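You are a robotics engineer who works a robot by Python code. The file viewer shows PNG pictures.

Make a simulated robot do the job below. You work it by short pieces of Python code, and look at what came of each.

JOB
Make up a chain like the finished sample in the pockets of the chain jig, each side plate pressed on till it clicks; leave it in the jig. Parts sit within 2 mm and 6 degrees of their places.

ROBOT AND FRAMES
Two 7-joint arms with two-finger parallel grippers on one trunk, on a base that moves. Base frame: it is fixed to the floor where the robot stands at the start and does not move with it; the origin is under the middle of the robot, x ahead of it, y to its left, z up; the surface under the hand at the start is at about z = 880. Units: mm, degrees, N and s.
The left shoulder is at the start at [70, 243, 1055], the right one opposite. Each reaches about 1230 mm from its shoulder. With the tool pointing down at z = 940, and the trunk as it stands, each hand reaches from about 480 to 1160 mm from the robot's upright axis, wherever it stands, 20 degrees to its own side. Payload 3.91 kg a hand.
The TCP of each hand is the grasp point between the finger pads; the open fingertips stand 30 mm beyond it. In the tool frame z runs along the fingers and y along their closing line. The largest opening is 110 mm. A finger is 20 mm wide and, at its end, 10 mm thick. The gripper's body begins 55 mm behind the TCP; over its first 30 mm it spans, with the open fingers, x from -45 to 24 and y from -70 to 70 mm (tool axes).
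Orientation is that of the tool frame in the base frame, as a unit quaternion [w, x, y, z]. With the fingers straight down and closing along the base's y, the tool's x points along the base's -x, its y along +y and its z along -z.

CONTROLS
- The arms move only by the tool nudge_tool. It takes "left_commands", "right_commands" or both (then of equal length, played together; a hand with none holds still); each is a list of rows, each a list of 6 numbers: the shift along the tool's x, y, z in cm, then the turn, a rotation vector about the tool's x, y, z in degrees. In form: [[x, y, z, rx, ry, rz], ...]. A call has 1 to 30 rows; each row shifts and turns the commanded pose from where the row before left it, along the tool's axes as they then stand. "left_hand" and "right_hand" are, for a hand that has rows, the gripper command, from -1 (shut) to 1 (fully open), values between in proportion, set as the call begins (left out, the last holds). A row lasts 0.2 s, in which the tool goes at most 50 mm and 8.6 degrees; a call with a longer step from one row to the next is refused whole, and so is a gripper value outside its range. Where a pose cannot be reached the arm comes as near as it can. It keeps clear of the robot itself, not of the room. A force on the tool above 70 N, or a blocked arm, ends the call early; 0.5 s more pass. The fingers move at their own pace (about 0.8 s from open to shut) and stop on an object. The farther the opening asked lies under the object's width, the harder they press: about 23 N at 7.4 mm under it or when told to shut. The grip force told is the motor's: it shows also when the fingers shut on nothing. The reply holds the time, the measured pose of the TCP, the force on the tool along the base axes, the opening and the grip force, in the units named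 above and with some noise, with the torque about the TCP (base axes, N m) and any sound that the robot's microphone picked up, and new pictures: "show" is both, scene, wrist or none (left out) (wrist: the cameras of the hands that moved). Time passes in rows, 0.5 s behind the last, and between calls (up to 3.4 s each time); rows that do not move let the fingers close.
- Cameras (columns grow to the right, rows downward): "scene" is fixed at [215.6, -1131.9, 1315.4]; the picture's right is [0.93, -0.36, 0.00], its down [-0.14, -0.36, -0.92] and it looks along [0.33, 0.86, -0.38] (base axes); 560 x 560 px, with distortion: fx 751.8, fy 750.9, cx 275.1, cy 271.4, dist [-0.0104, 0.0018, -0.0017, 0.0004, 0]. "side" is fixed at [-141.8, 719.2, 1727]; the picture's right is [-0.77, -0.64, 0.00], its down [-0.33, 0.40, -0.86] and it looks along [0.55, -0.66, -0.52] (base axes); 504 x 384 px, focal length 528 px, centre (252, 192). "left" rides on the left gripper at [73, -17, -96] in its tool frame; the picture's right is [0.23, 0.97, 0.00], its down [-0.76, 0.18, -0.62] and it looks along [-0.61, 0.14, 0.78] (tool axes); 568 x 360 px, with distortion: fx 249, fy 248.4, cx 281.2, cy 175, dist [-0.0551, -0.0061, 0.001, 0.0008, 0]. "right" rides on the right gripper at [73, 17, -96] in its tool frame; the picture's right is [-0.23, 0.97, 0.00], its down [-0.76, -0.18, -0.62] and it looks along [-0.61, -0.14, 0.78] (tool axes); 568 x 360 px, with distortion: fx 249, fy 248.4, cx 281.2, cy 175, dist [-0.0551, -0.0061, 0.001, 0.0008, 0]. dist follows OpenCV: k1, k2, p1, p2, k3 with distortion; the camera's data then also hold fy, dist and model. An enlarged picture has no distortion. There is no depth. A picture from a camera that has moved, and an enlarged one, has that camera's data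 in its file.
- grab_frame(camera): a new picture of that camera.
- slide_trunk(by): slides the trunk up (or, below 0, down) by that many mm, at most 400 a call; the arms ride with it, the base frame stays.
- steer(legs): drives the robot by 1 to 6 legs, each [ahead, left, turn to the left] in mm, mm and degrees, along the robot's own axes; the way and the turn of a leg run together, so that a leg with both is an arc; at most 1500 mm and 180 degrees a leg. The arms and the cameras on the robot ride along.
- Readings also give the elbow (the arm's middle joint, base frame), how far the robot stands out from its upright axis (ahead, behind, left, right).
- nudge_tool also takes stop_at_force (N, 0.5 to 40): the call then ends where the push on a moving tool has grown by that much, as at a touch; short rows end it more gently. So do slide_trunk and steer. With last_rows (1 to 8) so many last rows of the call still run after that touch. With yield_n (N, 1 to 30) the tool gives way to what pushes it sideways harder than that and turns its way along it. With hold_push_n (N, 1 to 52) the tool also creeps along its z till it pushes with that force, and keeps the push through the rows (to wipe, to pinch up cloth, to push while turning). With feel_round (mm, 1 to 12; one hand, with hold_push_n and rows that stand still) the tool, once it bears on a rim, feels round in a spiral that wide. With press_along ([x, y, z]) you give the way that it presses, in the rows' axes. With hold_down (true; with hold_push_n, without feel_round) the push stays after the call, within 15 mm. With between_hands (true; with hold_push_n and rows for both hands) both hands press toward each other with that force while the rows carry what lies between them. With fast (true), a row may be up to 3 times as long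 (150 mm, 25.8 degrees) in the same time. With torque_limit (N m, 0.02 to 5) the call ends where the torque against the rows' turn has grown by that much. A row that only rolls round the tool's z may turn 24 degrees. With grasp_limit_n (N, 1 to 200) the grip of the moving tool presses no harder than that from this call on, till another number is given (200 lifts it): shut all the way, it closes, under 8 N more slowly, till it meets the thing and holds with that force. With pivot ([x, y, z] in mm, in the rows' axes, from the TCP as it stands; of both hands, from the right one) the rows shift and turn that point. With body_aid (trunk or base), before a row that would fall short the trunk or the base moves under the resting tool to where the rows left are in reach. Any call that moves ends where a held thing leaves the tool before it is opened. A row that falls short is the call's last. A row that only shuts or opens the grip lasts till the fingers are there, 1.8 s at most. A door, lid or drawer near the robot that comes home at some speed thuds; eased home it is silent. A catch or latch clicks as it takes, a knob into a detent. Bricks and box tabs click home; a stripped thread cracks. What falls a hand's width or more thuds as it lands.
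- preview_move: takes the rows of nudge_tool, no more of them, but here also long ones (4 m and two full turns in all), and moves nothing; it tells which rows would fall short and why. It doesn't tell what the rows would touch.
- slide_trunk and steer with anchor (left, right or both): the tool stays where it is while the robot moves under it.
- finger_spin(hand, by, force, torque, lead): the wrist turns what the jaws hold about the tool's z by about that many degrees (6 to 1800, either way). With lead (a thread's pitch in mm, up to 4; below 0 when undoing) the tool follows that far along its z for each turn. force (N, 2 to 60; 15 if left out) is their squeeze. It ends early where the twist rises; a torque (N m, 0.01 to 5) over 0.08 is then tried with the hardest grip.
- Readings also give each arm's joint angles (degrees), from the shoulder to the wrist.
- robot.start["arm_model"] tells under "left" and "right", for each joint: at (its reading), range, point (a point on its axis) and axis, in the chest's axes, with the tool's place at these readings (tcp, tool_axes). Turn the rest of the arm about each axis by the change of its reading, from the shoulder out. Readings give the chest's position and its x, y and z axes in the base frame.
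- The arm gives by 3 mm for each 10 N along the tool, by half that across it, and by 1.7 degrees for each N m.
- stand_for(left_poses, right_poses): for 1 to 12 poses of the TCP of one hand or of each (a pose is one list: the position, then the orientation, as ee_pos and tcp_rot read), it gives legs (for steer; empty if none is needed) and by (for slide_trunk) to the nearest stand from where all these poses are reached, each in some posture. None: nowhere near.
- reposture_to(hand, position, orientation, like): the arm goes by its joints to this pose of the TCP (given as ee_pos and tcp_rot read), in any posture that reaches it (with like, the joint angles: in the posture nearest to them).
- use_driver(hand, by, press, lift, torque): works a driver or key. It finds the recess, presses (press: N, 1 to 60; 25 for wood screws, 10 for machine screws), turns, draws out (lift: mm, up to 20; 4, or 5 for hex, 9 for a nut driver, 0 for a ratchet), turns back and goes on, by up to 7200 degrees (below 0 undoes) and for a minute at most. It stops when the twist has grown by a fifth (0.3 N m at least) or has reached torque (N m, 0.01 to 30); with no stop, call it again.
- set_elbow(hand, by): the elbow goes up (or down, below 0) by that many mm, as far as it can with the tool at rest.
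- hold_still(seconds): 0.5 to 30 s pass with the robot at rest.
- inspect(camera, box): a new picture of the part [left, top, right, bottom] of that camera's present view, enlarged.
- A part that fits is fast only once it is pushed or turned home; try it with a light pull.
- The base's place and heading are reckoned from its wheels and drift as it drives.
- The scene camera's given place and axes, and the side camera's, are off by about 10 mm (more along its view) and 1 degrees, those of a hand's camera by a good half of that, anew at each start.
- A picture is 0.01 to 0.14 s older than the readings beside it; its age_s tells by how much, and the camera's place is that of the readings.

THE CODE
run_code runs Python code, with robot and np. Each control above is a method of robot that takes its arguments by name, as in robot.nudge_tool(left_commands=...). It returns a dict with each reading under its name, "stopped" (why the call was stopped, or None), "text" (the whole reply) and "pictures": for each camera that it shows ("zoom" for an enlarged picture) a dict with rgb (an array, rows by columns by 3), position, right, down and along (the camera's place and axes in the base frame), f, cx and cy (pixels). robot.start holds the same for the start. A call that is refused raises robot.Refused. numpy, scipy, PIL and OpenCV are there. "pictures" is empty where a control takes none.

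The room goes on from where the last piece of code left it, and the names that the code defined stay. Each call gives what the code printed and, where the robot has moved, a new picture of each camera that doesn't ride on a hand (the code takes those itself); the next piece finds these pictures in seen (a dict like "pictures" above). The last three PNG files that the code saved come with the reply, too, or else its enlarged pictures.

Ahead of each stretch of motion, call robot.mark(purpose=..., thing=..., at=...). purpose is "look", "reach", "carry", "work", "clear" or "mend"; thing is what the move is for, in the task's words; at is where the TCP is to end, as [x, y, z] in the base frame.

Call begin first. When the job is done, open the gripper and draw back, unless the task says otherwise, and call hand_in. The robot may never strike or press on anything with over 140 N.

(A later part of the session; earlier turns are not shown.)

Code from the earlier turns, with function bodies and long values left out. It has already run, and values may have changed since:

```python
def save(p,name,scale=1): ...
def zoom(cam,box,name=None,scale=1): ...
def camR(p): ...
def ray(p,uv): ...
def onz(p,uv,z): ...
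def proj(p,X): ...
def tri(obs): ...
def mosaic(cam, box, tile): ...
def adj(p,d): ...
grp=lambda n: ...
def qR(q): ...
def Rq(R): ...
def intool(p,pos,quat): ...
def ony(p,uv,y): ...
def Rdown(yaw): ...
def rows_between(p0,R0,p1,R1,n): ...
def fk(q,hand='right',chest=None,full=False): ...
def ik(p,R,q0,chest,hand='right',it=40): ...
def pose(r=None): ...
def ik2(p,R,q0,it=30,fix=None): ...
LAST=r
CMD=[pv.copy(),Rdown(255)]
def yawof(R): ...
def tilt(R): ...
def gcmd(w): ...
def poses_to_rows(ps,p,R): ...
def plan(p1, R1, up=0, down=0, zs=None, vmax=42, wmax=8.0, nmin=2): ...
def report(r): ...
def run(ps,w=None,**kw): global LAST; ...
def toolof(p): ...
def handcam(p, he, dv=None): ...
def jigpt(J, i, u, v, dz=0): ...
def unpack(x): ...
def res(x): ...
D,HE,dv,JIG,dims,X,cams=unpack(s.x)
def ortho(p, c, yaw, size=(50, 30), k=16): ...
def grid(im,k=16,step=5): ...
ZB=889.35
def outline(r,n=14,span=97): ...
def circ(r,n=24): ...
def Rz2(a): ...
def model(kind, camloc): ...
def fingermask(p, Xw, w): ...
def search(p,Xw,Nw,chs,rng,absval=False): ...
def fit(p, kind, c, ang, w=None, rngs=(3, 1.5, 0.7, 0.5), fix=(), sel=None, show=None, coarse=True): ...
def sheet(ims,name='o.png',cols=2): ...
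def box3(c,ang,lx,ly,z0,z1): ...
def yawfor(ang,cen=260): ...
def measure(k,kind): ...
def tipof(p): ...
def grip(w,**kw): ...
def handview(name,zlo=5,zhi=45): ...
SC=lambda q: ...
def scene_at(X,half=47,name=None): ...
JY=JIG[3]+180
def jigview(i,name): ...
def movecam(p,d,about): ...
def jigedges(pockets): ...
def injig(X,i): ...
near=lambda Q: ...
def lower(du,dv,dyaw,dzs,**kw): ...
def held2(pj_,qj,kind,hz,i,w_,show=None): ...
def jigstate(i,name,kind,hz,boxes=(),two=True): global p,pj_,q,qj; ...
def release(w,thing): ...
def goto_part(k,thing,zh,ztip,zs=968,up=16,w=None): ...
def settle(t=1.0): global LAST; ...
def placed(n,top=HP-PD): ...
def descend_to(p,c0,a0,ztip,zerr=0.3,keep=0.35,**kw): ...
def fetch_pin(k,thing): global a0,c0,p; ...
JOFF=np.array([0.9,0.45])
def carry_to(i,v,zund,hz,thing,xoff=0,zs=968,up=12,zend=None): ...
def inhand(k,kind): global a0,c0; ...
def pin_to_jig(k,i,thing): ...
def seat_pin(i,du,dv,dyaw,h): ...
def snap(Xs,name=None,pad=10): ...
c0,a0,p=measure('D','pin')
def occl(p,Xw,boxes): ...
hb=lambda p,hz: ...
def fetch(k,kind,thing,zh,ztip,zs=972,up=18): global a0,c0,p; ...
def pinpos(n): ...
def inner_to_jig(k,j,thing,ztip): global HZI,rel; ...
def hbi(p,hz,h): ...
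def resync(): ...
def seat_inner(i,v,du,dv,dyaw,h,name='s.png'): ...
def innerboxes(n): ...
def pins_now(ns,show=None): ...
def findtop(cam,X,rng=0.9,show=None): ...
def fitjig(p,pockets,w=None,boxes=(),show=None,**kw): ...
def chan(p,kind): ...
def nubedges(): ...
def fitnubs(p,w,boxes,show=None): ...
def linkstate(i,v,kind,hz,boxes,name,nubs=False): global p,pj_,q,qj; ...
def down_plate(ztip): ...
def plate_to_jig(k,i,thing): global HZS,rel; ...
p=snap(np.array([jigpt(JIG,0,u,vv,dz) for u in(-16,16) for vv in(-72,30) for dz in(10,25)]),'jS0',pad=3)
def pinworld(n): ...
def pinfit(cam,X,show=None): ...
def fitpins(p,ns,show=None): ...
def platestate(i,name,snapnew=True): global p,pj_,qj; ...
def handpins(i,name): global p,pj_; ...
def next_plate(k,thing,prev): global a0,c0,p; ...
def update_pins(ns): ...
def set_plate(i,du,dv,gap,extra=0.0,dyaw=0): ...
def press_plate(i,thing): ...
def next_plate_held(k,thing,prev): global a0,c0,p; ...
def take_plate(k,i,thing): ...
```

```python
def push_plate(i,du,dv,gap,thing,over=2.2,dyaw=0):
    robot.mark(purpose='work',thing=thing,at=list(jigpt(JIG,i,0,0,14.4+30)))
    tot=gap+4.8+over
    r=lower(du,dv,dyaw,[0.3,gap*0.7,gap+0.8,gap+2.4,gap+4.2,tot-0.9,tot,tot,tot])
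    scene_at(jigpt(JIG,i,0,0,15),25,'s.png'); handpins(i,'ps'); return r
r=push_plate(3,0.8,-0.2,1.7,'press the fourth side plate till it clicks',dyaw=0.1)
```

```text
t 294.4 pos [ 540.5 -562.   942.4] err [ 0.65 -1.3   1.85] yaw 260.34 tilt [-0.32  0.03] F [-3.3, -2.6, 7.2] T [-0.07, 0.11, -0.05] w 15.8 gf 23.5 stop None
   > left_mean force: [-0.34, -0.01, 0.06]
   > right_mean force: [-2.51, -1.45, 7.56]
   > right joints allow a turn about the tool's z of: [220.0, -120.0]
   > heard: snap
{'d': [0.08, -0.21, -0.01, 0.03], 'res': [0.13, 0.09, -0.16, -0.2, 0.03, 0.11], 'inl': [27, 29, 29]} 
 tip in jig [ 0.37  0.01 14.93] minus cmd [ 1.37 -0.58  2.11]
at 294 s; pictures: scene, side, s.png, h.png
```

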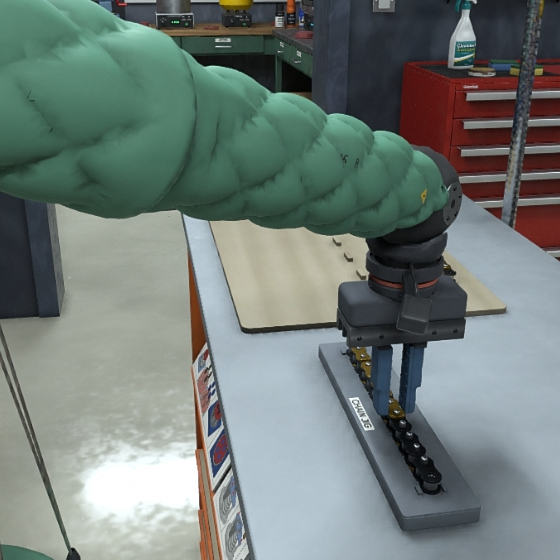

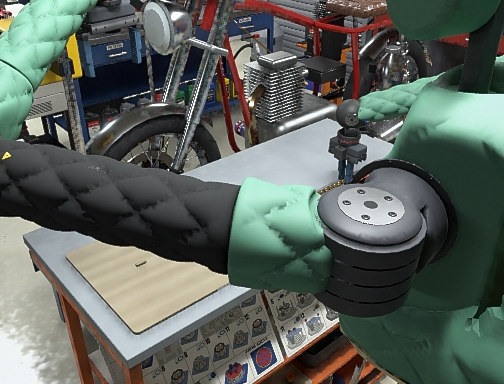

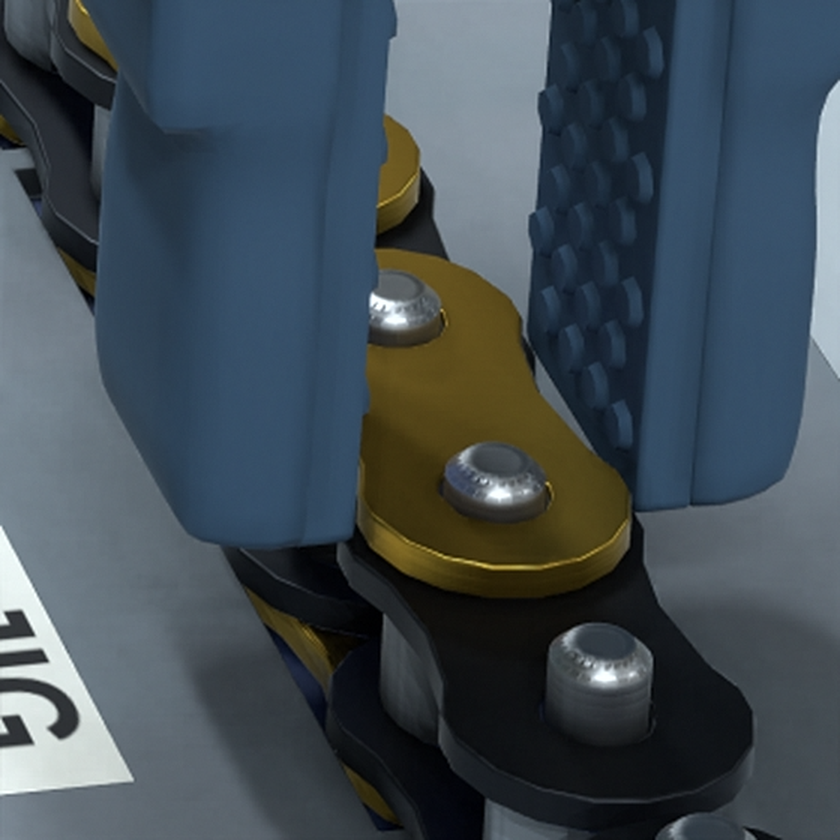

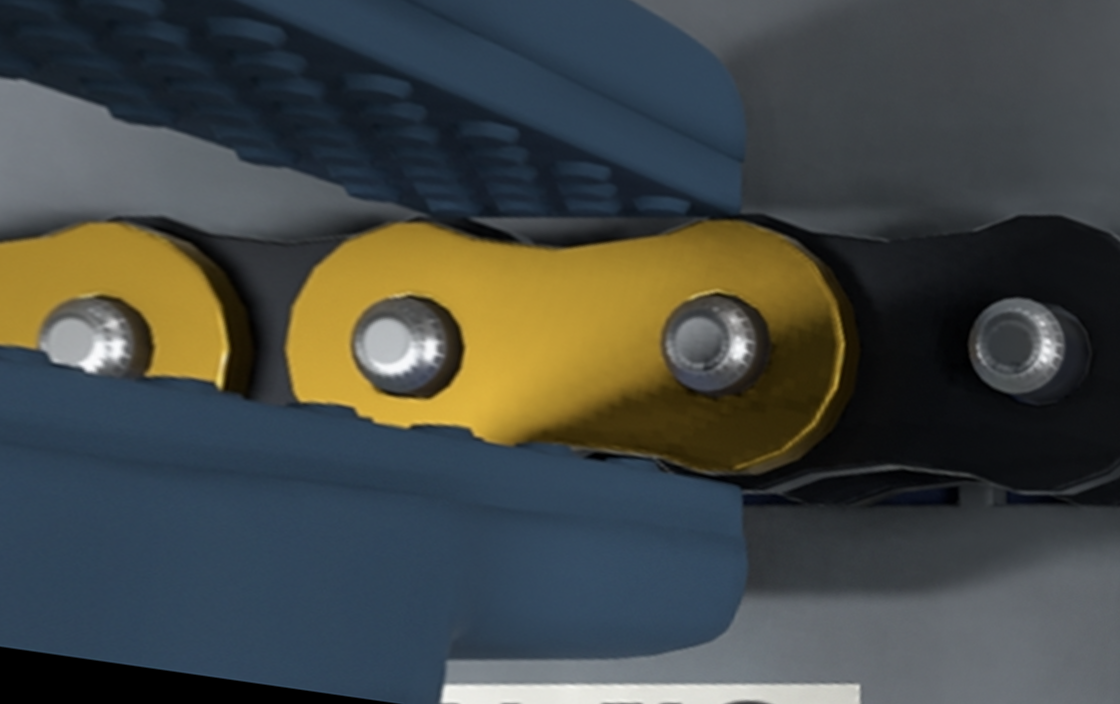

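```python
def next_plate_held(k,thing,prev):
    global c0,a0,p
    robot.mark(purpose='clear',thing=prev,at=list(CMD[0]+[0,0,25]))
    lower(0,0,0,[-1.7,-1.7,-1.7],w=27)
    if LAST['right_gripper_width']<22: settle(0.5)
    assert LAST['right_gripper_width']>22
    goto_part(k,thing,931,ZB,zs=966,up=12); settle(0.5)
    c0,a0,p=measure(k,'side')
next_plate_held('S5','fifth side plate','fourth side plate')
q=scene_at(jigpt(JIG,2,0,-15,15),45,'s.png'); update_pins([8,9,10,11])
```

```text
t 295.4 pos [ 542.  -561.9  941.3] err [ 2.15 -1.2  -0.95] yaw 260.34 tilt [-0.32  0.03] F [0.0, 0.5, 0.7] T [0.0, 0.02, -0.05] w 26.8 gf 0.0 stop None
   > left_mean force: [-0.24, 0.2, 0.22]
   > right_mean force: [0.1, -0.25, -0.02]
   > right joints allow a turn about the tool's z of: [220.0, -120.0]
t 299.8 pos [771.6 -55.6 931.2] err [-1.77 -1.87  0.2 ] yaw 235.18 tilt [ 0.15 -0.05] F [-0.4, 0.3, -0.4] T [-0.03, 0.02, -0.02] w 26.8 gf 0.1 stop None
   > right joints allow a turn about the tool's z of: [180.0, -180.0]
t 300.3 pos [771.6 -55.5 931.3] err [-1.77 -1.77  0.3 ] yaw 235.18 tilt [ 0.15 -0.05] F [-0.6, -0.2, 0.9] T [0.02, -0.04, -0.01] w 26.8 gf 0.0 stop None
   > left_mean force: [-0.34, 0.08, 0.23]
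   > right_mean force: [0.07, -0.06, -0.14]
part S5 [771.25 -53.79 889.35] 234.16 {'n': 106, 'inl': 103, 'med': 0.024, 'grow': np.float64(-0.0)} vs map [-2.11 -0.06] -0.7 | cam tcp [772.3  -55.71 931.52] err [-1.06 -1.98  0.52] yaw 235.16 [0.17 0.04]
pins [8, 9, 10, 11] [[0.20000000000000095, -0.2999999999999995], [-0.09999999999999931, -0.34999999999999953], [7.771561172376096e-16, -0.3999999999999996], [0.250000000000001, -0.3999999999999996]]
at 300 s; pictures: scene, side, o.png, s.png
```

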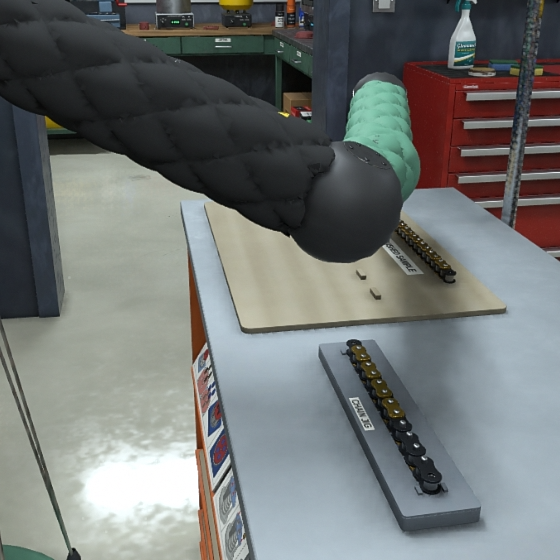

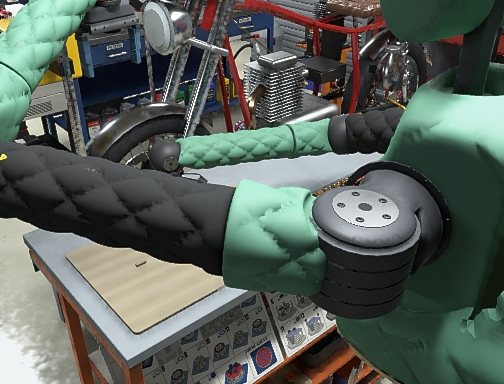

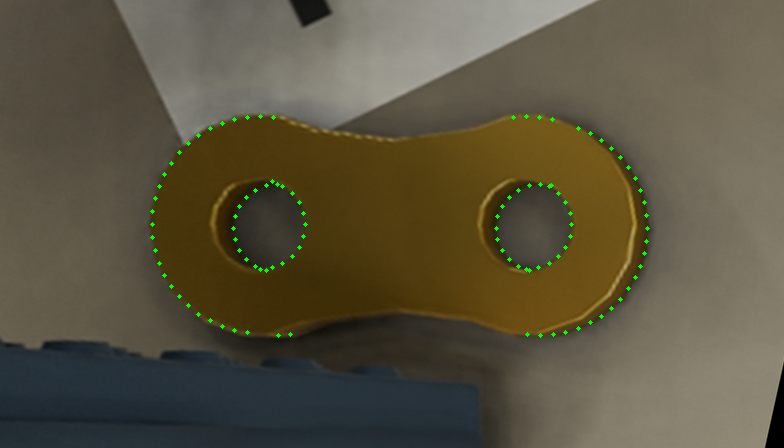

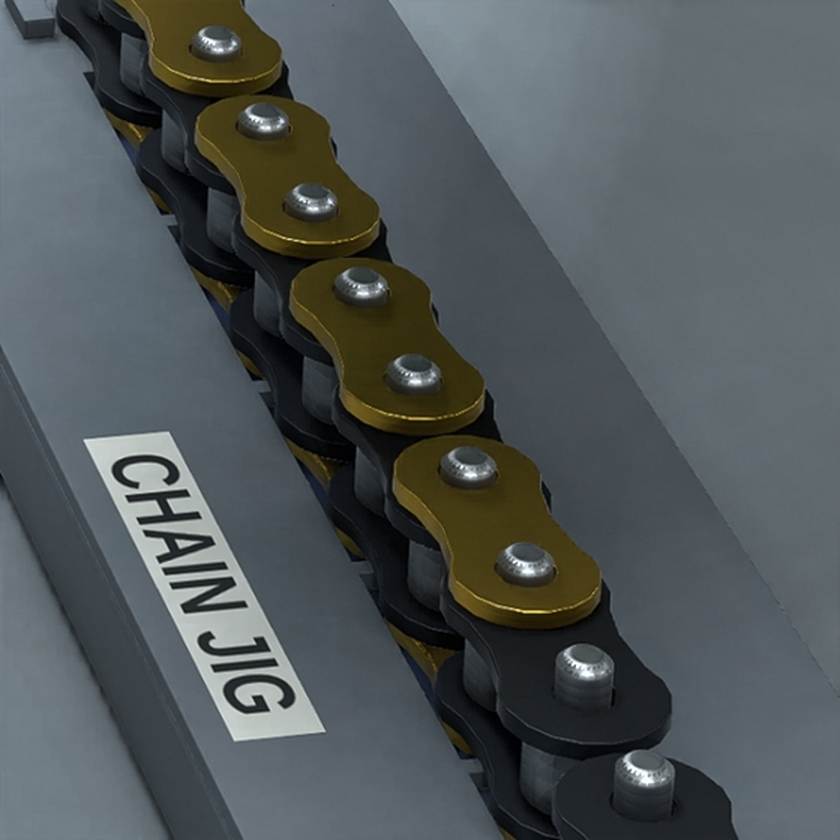

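```python
JOFF[:]=[1.6,-0.3]
o=take_plate('S5',4,'fifth side plate onto pins 9 and 10')
```

```text
t 302.0 pos [770.9 -54.  920. ] err [-0.79 -1.09  1.51] yaw 234.26 tilt [0. 0.] F [-1.3, -1.5, 4.4] T [0.02, 0.04, 0.01] w 26.5 gf 0.0 stop None
   > left_mean force: [0.12, -0.29, -0.15]
   > right_mean force: [-0.65, -1.57, 4.13]
   > right joints allow a turn about the tool's z of: [180.0, -180.0]
part S5 [772.21 -53.26 889.35] 234.25 {'n': 106, 'inl': 102, 'med': 0.066, 'grow': np.float64(0.04)} vs map [-1.16  0.48] -0.6 | cam tcp [770.9  -54.23 920.3 ] err [-0.79 -1.33  1.81] yaw 234.23 [ 0.19 -0.05]
rel in tool [-1.52 -0.39 30.95]
t 302.6 pos [771.2 -53.9 920. ] err [-0.49 -0.99  1.51] yaw 234.26 tilt [0. 0.] F [0.5, -1.4, 3.7] T [0.01, -0.01, 0.0] w 15.6 gf 23.4 stop None
   > left_mean force: [-0.41, 0.29, 0.09]
   > right_mean force: [-0.82, -1.77, 4.58]
   > right joints allow a turn about the tool's z of: [180.0, -180.0]
in hand [-1.3  -0.04 30.95] {'n': 46, 'inl': 45, 'med': 0.049, 'grow': np.float64(0.01)}
t 307.5 pos [ 535.4 -601.8  956.8] err [ 2.98 -2.21 -0.2 ] yaw 260.27 tilt [-0.42 -0.21] F [0.5, -0.9, -0.1] T [-0.02, -0.01, -0.02] w 15.7 gf 23.2 stop None
   > right joints allow a turn about the tool's z of: [220.0, -120.0]
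t 309.0 pos [ 532.7 -601.1  949.1] err [ 0.28 -1.51 -0.15] yaw 260.27 tilt [-0.42 -0.21] F [-0.3, 0.2, -0.1] T [-0.02, 0.0, 0.02] w 15.7 gf 23.2 stop None
   > right joints allow a turn about the tool's z of: [220.0, -120.0]
t 309.5 pos [ 532.6 -601.1  949.2] err [ 0.18 -1.51 -0.05] yaw 260.27 tilt [-0.42 -0.21] F [0.0, -0.3, 0.0] T [-0.01, -0.05, -0.03] w 15.7 gf 23.3 stop None
   > left_mean force: [-0.16, 0.26, -0.05]
   > right_mean force: [0.0, -0.06, -0.43]
{'d': [0.26, -0.23, -0.13, -0.0], 'res': [-0.0, 0.08, 0.0, -0.08], 'inl': [27, 29]} 
 tip in jig [ 0.33 -0.99 21.73] minus cmd [ 1.93 -0.09  0.22] dyaw 0.19 [-0.22 -0.  ]
  near hole - pin top: hand [0.38 0.2  2.47] scene [0.12 0.04 2.47] both [0.34 0.4  2.18] [0.1, 0.1]
  far  hole - pin top: hand [0.08 0.31 2.47] scene [-0.21  0.12  2.47] both [0.06 0.64 2.06] [0.1, 0.1]
at 310 s; pictures: scene, side, h.png, j.png, o.png
```

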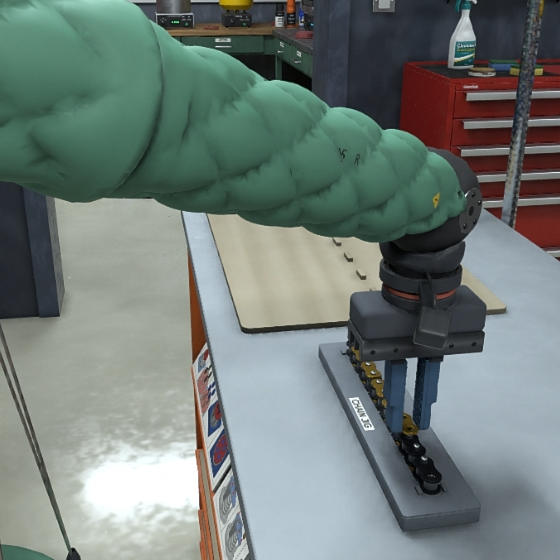

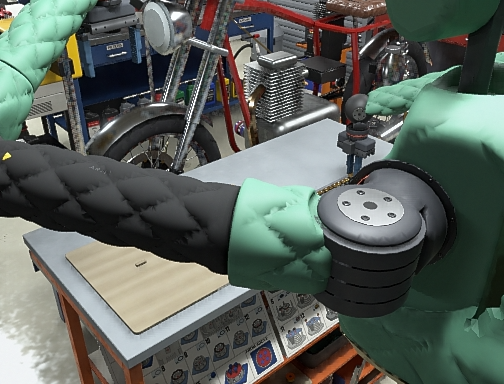

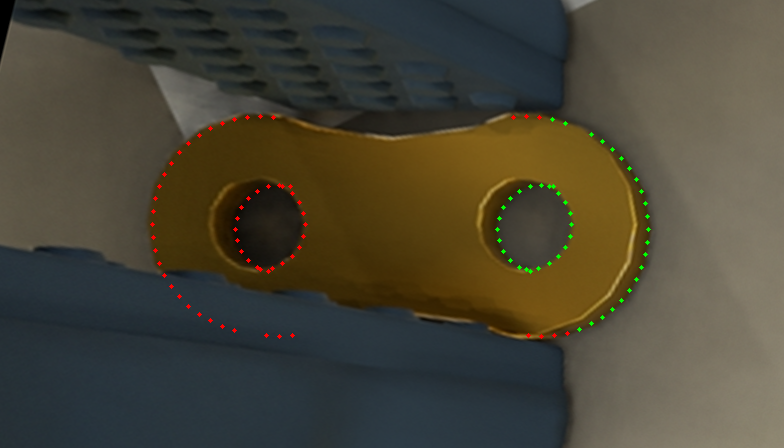

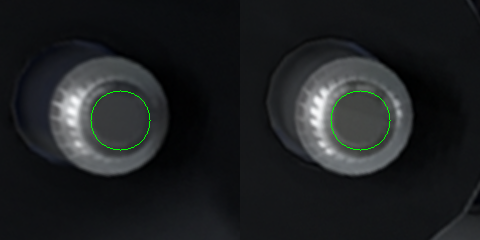

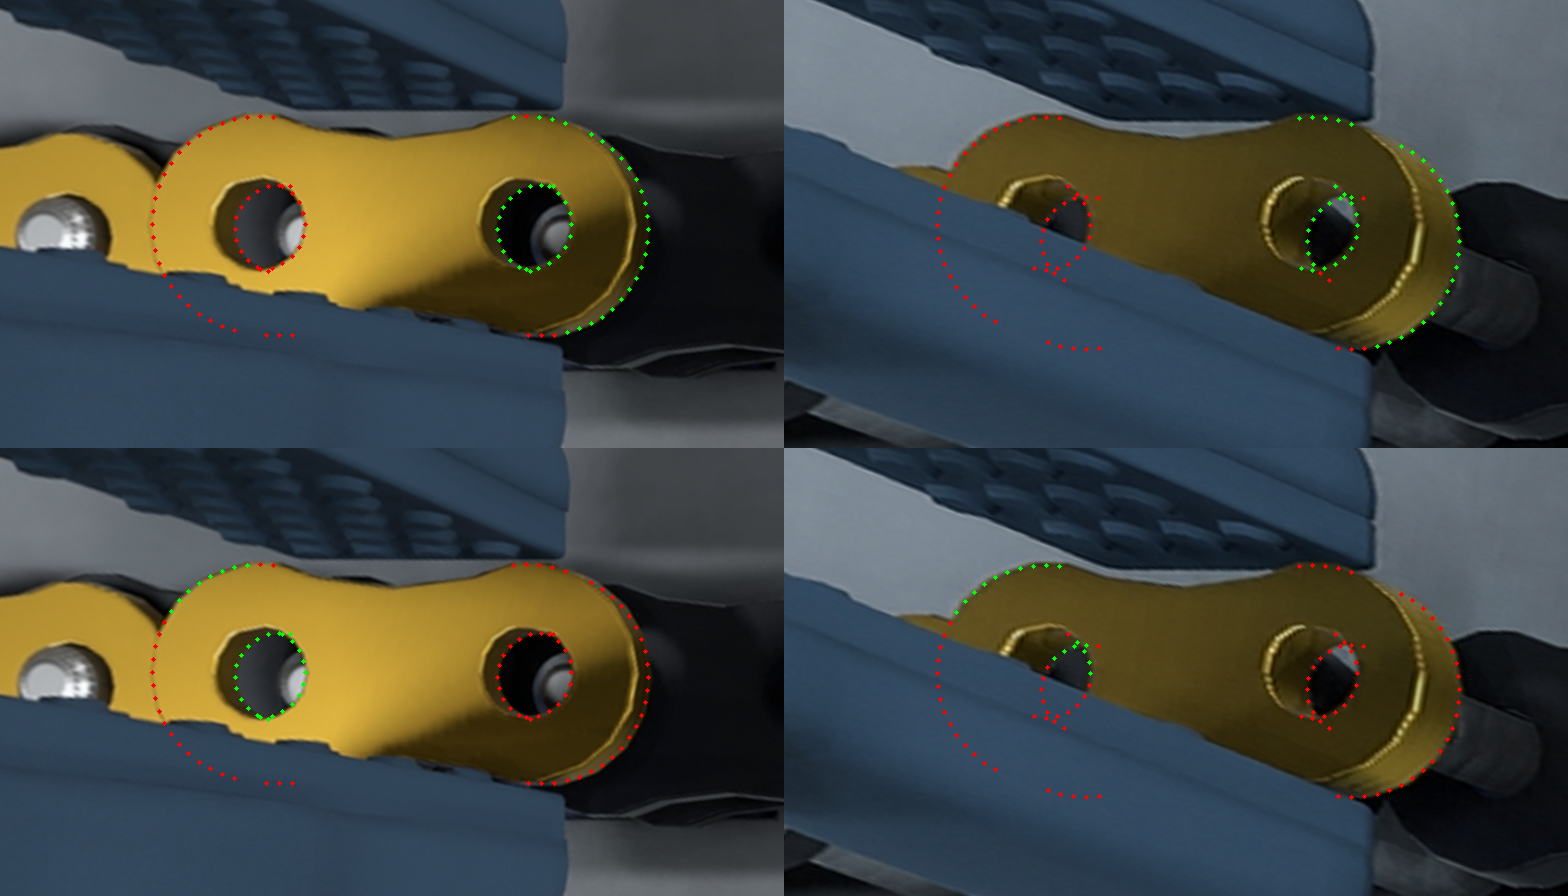

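```python
r=push_plate(4,-0.15,-0.4,2.2,'press the fifth side plate till it clicks',dyaw=-0.4)
```

```text
t 311.4 pos [ 533.5 -600.2  942.3] err [ 1.29 -0.24  2.25] yaw 259.61 tilt [0. 0.] F [-2.0, 1.7, 8.9] T [0.05, 0.06, 0.02] w 15.7 gf 22.9 stop None
   > left_mean force: [-0.18, -0.05, -0.09]
   > right_mean force: [-0.48, 0.71, 7.64]
   > right joints allow a turn about the tool's z of: [220.0, -120.0]
   > heard: snap
{'d': [0.34, -0.56, -0.08, -0.0], 'res': [-0.0, 0.05, 0.0, -0.05], 'inl': [28, 28]} 
 tip in jig [ 0.06 -1.66 14.93] minus cmd [ 1.81 -0.36  2.62]
at 311 s; pictures: scene, side, s.png, h.png
```

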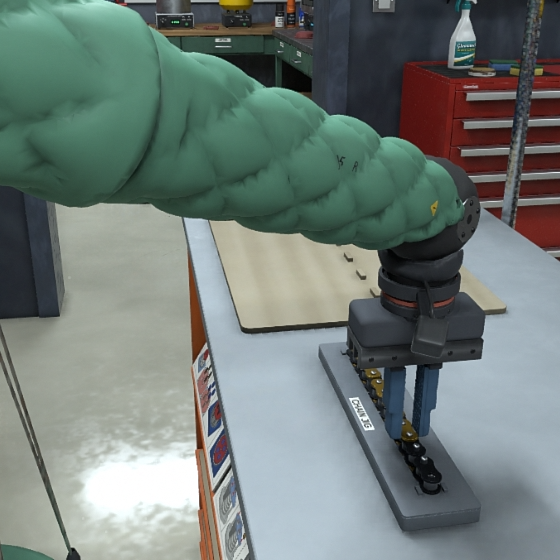

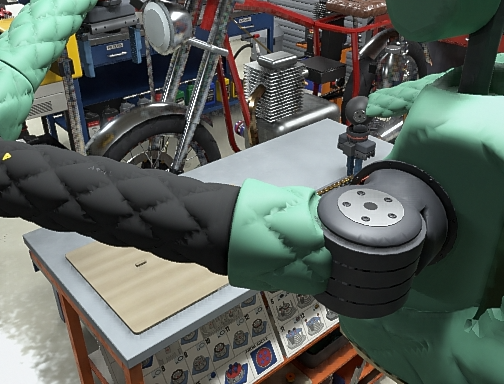

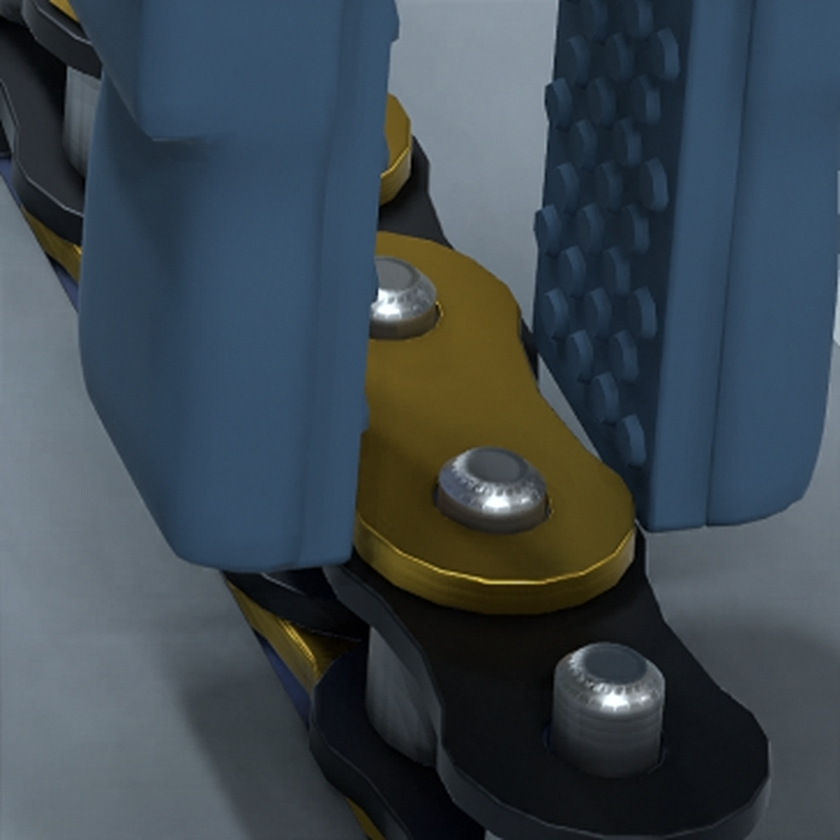

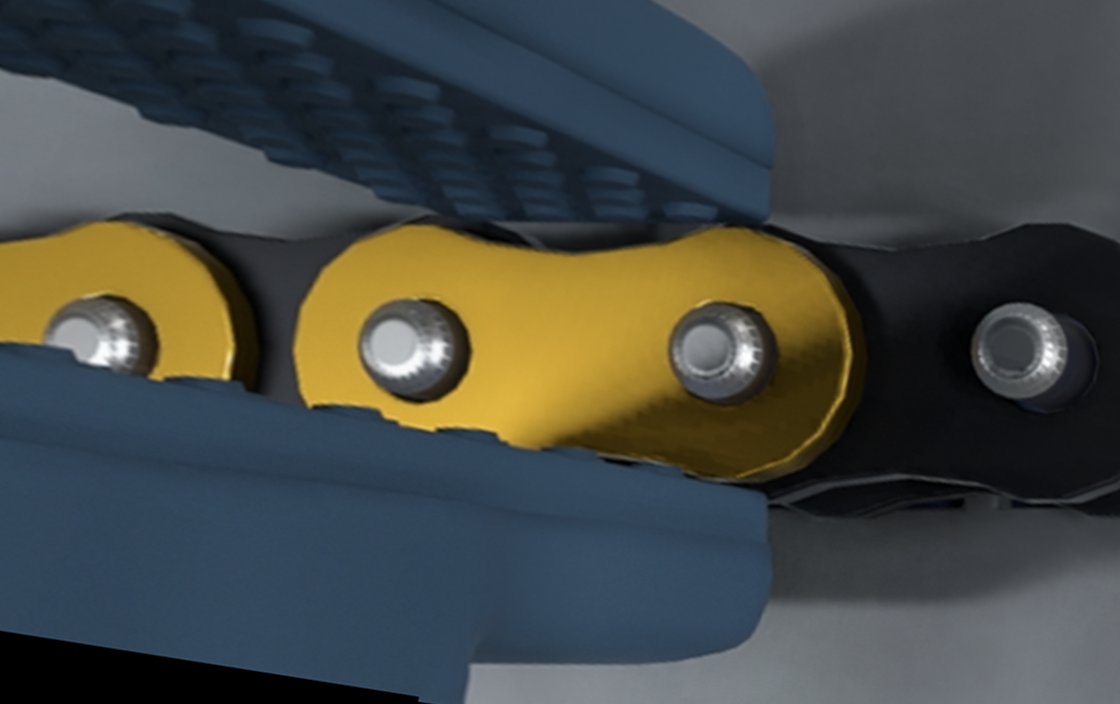

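```python
next_plate_held('S6','sixth side plate','fifth side plate')
q=scene_at(jigpt(JIG,4,0,-5,15),47,'s.png'); update_pins([10,11])
```

```text
t 312.5 pos [ 533.  -600.4  940.2] err [ 0.79 -0.44 -1.55] yaw 259.61 tilt [-0.07  0.09] F [-0.2, 0.0, -0.2] T [-0.01, -0.03, 0.01] w 26.7 gf 0.1 stop None
   > left_mean force: [-0.09, 0.08, -0.09]
   > right_mean force: [0.13, 0.01, -0.29]
   > right joints allow a turn about the tool's z of: [220.0, -120.0]
t 317.9 pos [813.9  45.8 929.9] err [-1.06 -0.24 -1.1 ] yaw 191.02 tilt [-0.11 -0.01] F [0.4, 0.3, 0.8] T [-0.02, -0.01, 0.0] w 26.7 gf 0.1 stop None
   > right joints allow a turn about the tool's z of: [140.0, -220.0]
t 318.4 pos [813.7  45.9 930.3] err [-1.26 -0.14 -0.7 ] yaw 191.02 tilt [-0.11 -0.01] F [-0.5, -0.1, -0.2] T [0.01, -0.02, -0.02] w 26.7 gf 0.1 stop None
   > left_mean force: [-0.1, 0.12, -0.31]
   > right_mean force: [0.57, -0.02, 0.31]
part S6 [812.74  46.82 889.35] 190.95 {'n': 106, 'inl': 104, 'med': 0.051, 'grow': np.float64(0.01)} vs map [-2.23  0.78] 0.2 | cam tcp [813.28  46.31 930.53] err [-1.68  0.27 -0.47] yaw 190.93 [-0.06 -0.08]
pins [10, 11] [[-0.09999999999999931, -0.2999999999999995], [0.250000000000001, -0.34999999999999953]]
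at 318 s; pictures: scene, side, o.png, s.png
```

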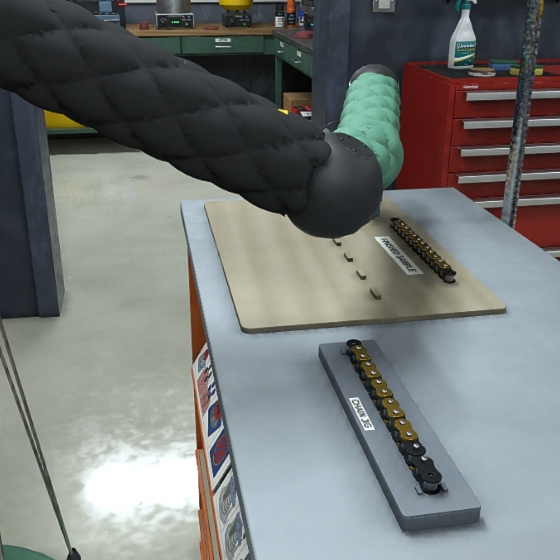

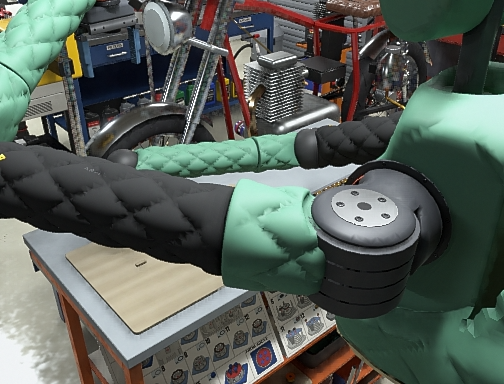

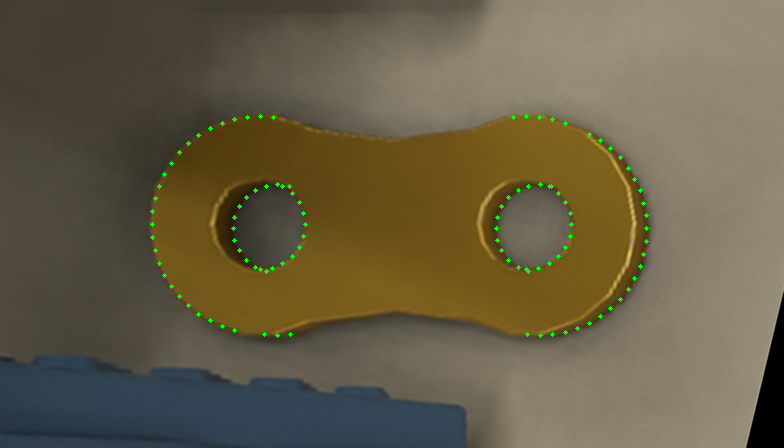

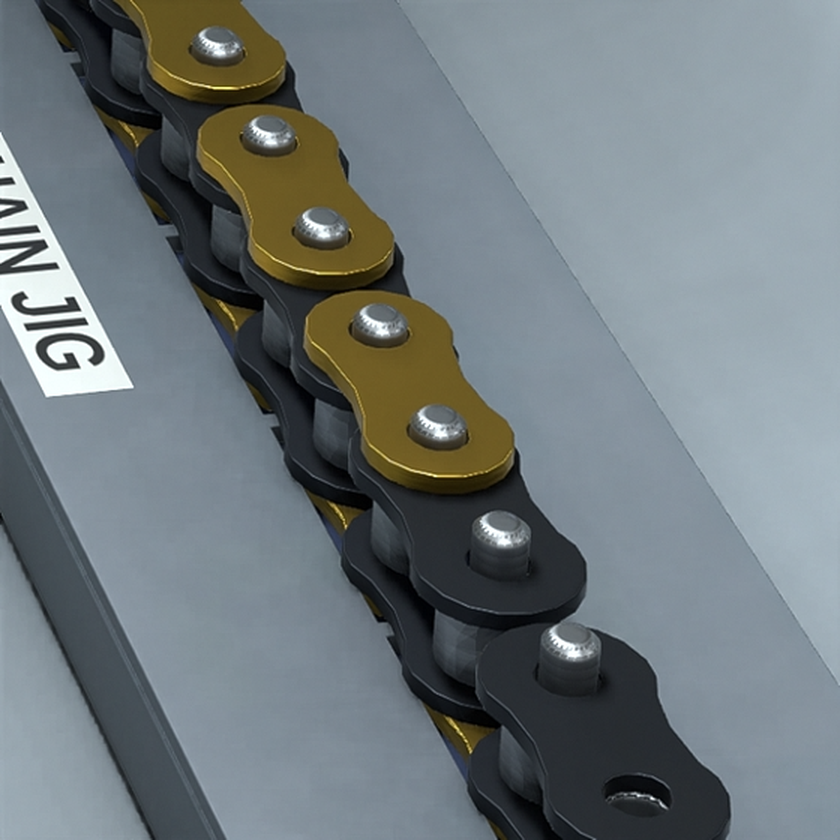

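```python
o=take_plate('S6',5,'sixth side plate onto pins 11 and 12')
```

```text
t 320.1 pos [812.   46.3 919.2] err [-1.51 -0.42  0.12] yaw 191.02 tilt [-0.11 -0.01] F [-0.1, -0.6, 1.2] T [-0.02, 0.01, 0.04] w 26.5 gf 0.2 stop None
   > left_mean force: [-0.31, -0.02, 0.06]
   > right_mean force: [-0.15, -0.38, 0.83]
   > right joints allow a turn about the tool's z of: [140.0, -220.0]
part S6 [813.12  46.8  889.35] 190.99 {'n': 106, 'inl': 103, 'med': 0.04, 'grow': np.float64(0.02)} vs map [-1.84  0.76] 0.2 | cam tcp [812.13  46.44 919.66] err [-1.38 -0.27  0.58] yaw 190.94 [-0.12 -0.02]
rel in tool [-1.1   0.16 30.31]
t 320.8 pos [812.   47.1 919.5] err [-1.51  0.38  0.42] yaw 191.02 tilt [-0.23 -0.02] F [-0.4, -0.2, 2.5] T [0.02, -0.03, 0.02] w 15.6 gf 22.6 stop None
   > left_mean force: [0.19, -0.41, 0.18]
   > right_mean force: [-0.43, -0.36, 1.4]
   > right joints allow a turn about the tool's z of: [140.0, -220.0]
in hand [-0.65 -0.03 30.04] {'n': 47, 'inl': 45, 'med': 0.034, 'grow': np.float64(0.01)}
t 326.3 pos [ 529.2 -637.6  956. ] err [ 3.24 -1.12 -1.  ] yaw 260.34 tilt [ 0.13 -0.34] F [0.7, -0.5, -0.4] T [0.0, -0.02, 0.01] w 15.7 gf 22.9 stop None
   > right joints allow a turn about the tool's z of: [220.0, -110.0]
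t 327.6 pos [ 528.1 -638.   948.5] err [ 2.14 -1.52 -0.75] yaw 260.34 tilt [ 0.06 -0.25] F [0.0, -0.3, -0.3] T [-0.02, 0.03, 0.01] w 15.7 gf 23.0 stop None
   > right joints allow a turn about the tool's z of: [220.0, -110.0]
t 328.1 pos [ 528.2 -637.9  948.5] err [ 2.24 -1.42 -0.75] yaw 260.34 tilt [ 0.13 -0.34] F [-0.8, 1.3, -0.6] T [0.0, -0.01, 0.02] w 15.7 gf 23.5 stop None
   > left_mean force: [0.15, 0.36, -0.03]
   > right_mean force: [-0.45, -0.49, 0.09]
{'n': 51, 'med': 0.053, 'd': [0.67, 1.51, -0.2]} 
 tip in jig [ 0.54  0.06 20.99] minus cmd [ 2.14  0.31 -0.52] dyaw 0.19 [ 0.05 -0.12]
  near hole - pin top: hand [0.26 1.06 1.73] scene [0.41 1.01 1.73] both [0.31 1.01 1.76] [0.1, 0.1]
  far  hole - pin top: hand [0.61 1.23 1.73] scene [0.68 1.34 1.73] both [0.57 1.13 1.88] [0.0, 0.0]
at 328 s; pictures: scene, side, h.png, j.png, o.png
```

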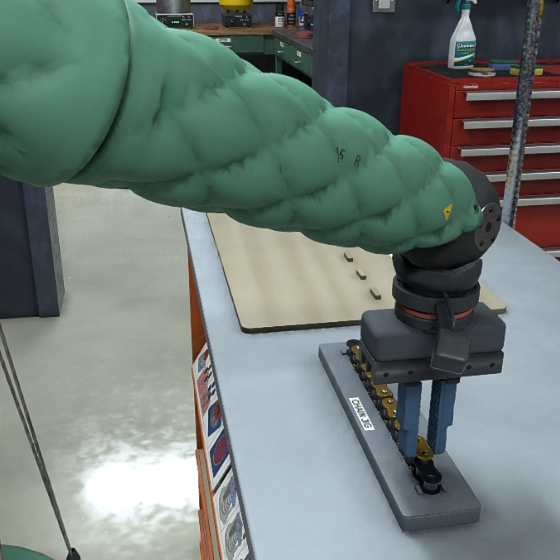

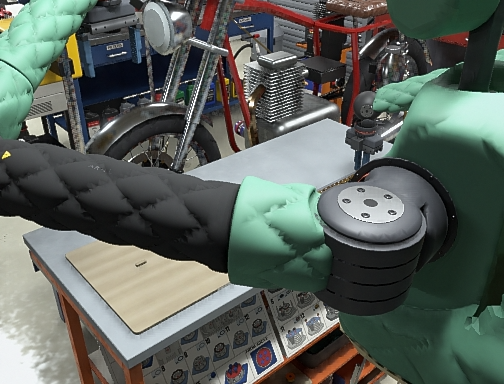

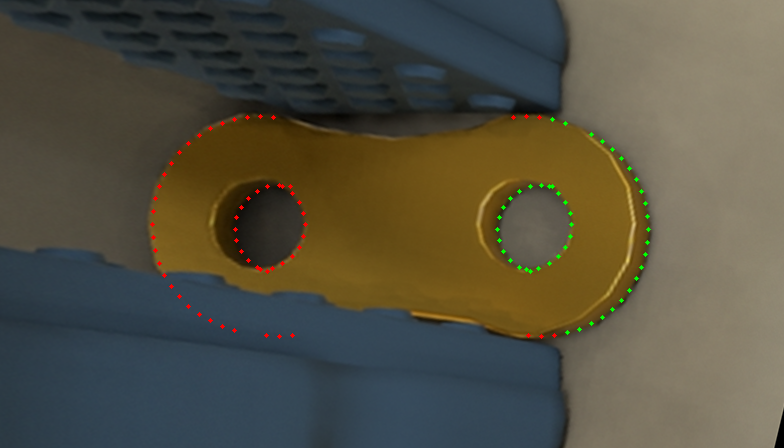

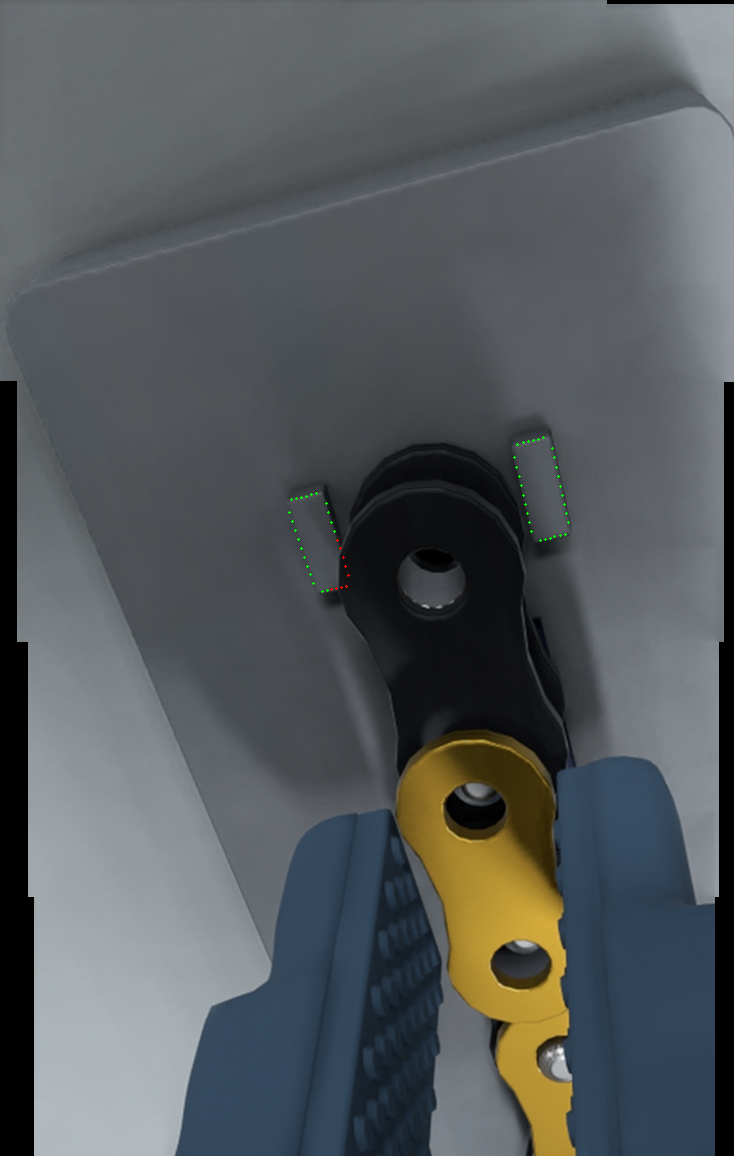

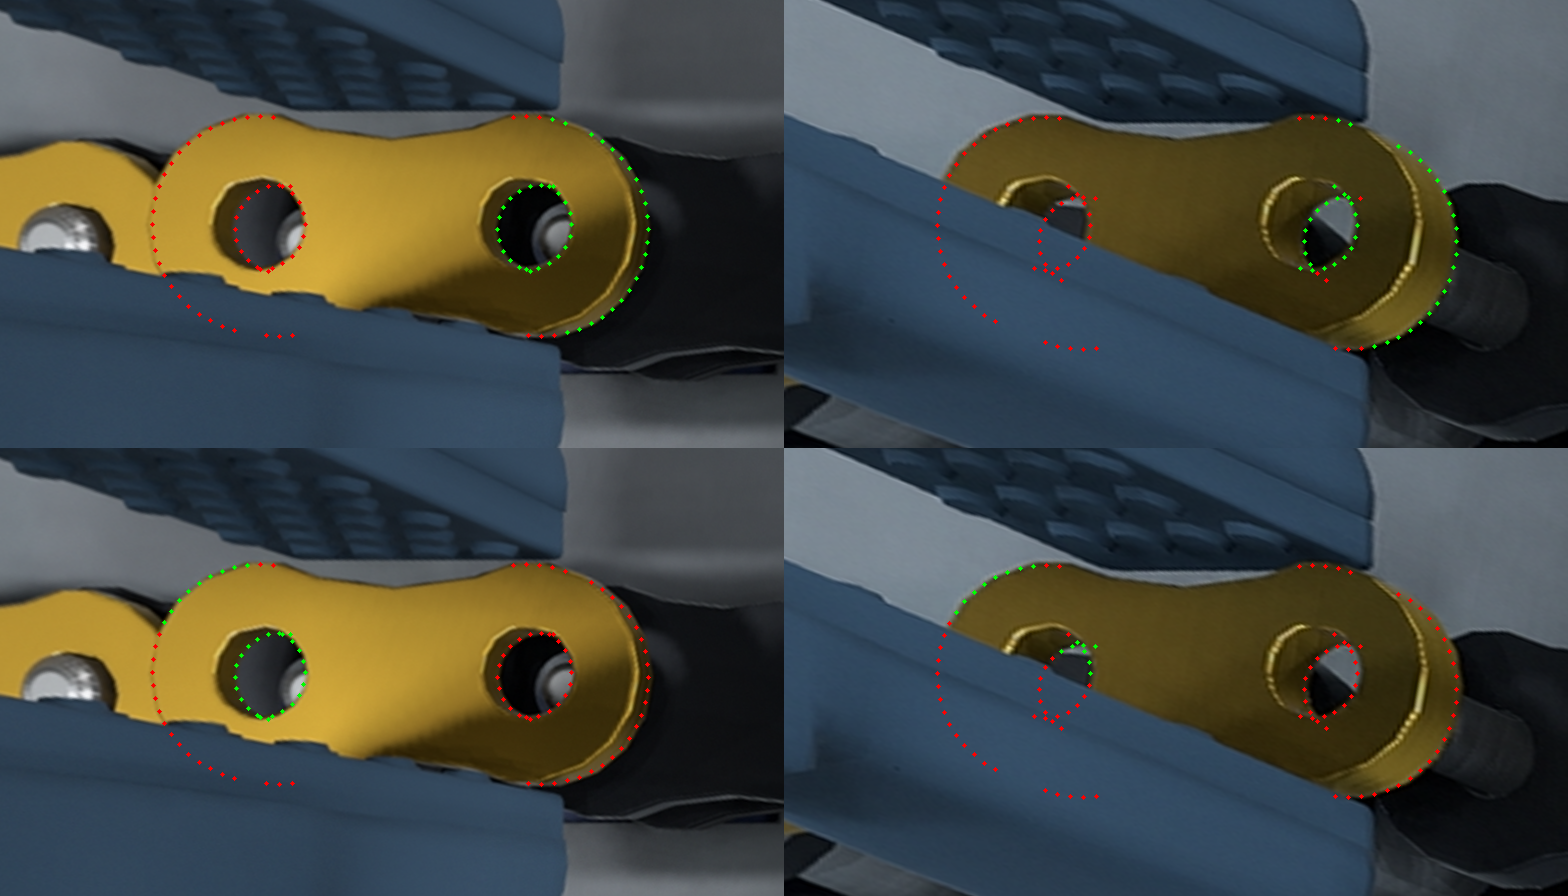

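```python
r=push_plate(5,-0.35,-0.85,1.8,'press the sixth side plate till it clicks',over=2.4,dyaw=0.4)
```

```text
t 330.0 pos [ 527.2 -638.6  942.4] err [ 1.74 -1.34  2.15] yaw 260.59 tilt [-0.01 -0.16] F [0.5, -0.1, 7.4] T [0.01, 0.0, -0.05] w 15.7 gf 24.0 stop None
   > left_mean force: [0.18, -0.47, 0.16]
   > right_mean force: [1.27, 0.91, 7.25]
   > right joints allow a turn about the tool's z of: [230.0, -110.0]
   > heard: snap
{'n': 52, 'med': 0.054, 'd': [-0.74, 1.36, -0.2]} 
 tip in jig [-0.26 -0.66 14.96] minus cmd [1.69 0.44 2.45]
at 330 s; pictures: scene, side, s.png, h.png
```

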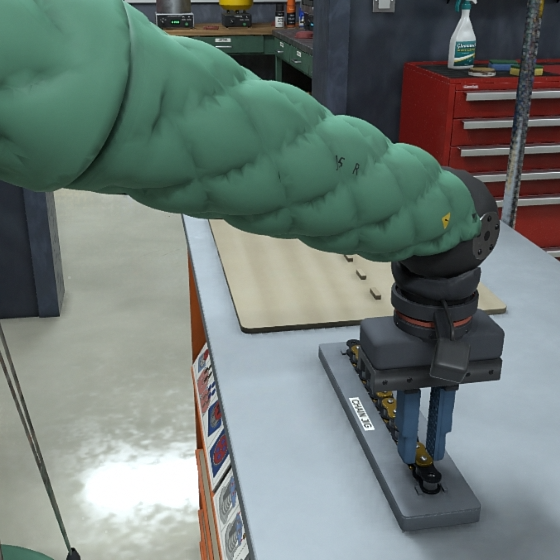

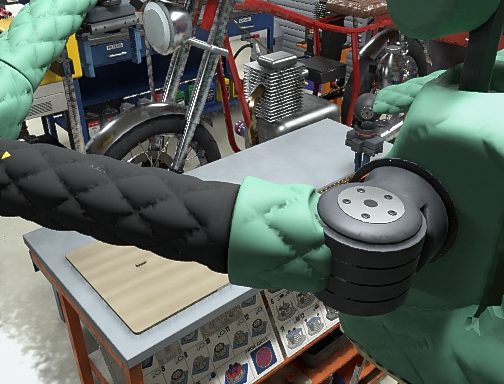

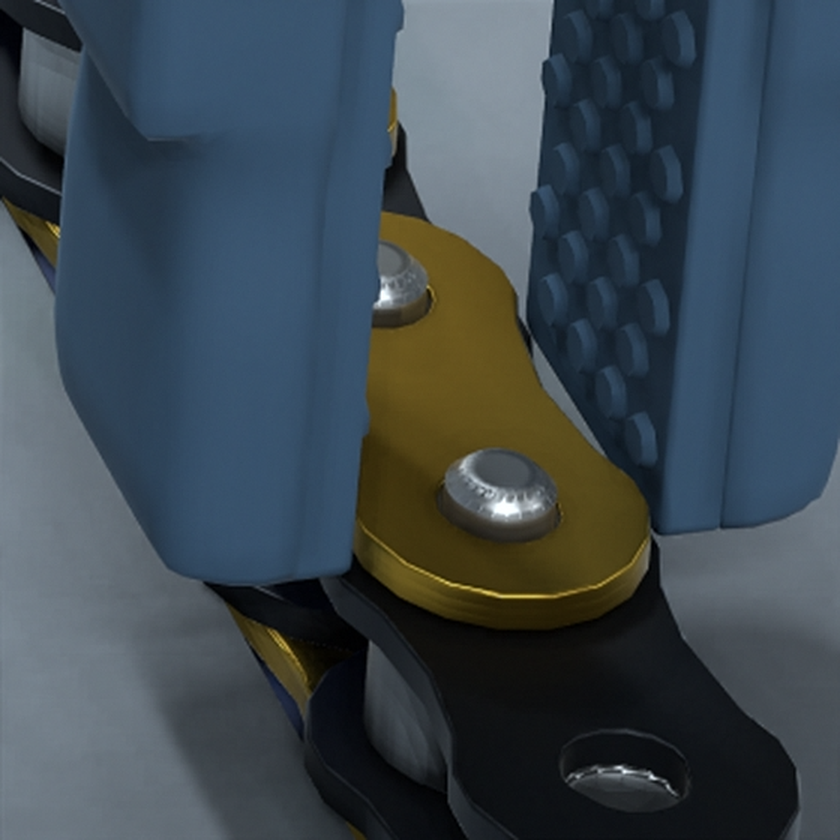

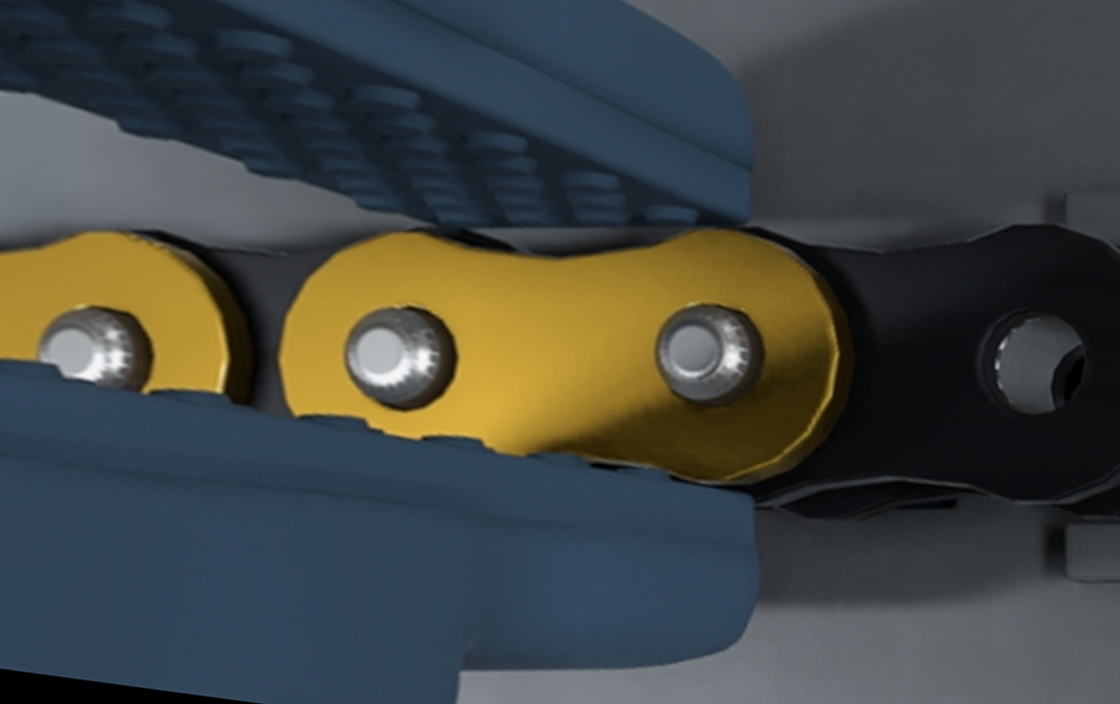

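```python
robot.mark(purpose='clear', thing='sixth side plate', at=[570,-640,1100])
r=lower(0,0,0,[-1.7,-1.7,-1.7],w=27)
print(r['right_gripper_width'], r['right_contact_force'], r['stopped'])
if r['right_gripper_width']>22:
    r=lower(0,0,0,[-5,-15,-30,-48])
    r=run(plan([570,-640,1100],Rdown(JY)),w=110)
    print(r['right_ee_pos'], r['right_gripper_width'], r['stopped'], r.get('heard'))
```

```text
t 331.0 pos [ 524.8 -637.3  941. ] err [-0.66 -0.04 -0.95] yaw 260.59 tilt [0. 0.] F [0.0, 0.8, -0.3] T [-0.02, -0.01, -0.01] w 26.7 gf 0.0 stop None
   > left_mean force: [0.29, 0.34, -0.19]
   > right_mean force: [-0.18, 0.01, 0.26]
   > right joints allow a turn about the tool's z of: [230.0, -110.0]
26.7 [0.0, 0.8, -0.3] None
t 332.2 pos [ 525.6 -637.4  988.3] err [ 0.14 -0.14 -1.65] yaw 260.59 tilt [0. 0.] F [-0.3, -0.2, 0.1] T [0.04, -0.01, 0.03] w 26.7 gf 0.1 stop None
   > right joints allow a turn about the tool's z of: [230.0, -110.0]
t 333.7 pos [ 571.9 -641.8 1099.6] err [ 1.9 -1.8 -0.4] yaw 260.18 tilt [-0.06  0.25] F [-0.1, 0.7, -0.3] T [-0.01, 0.0, 0.03] w 110.0 gf 0.0 stop None
   > right joints allow a turn about the tool's z of: [230.0, -110.0]
[571.9, -641.8, 1099.6] 110.0 None None
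at 334 s; pictures: scene, side
```

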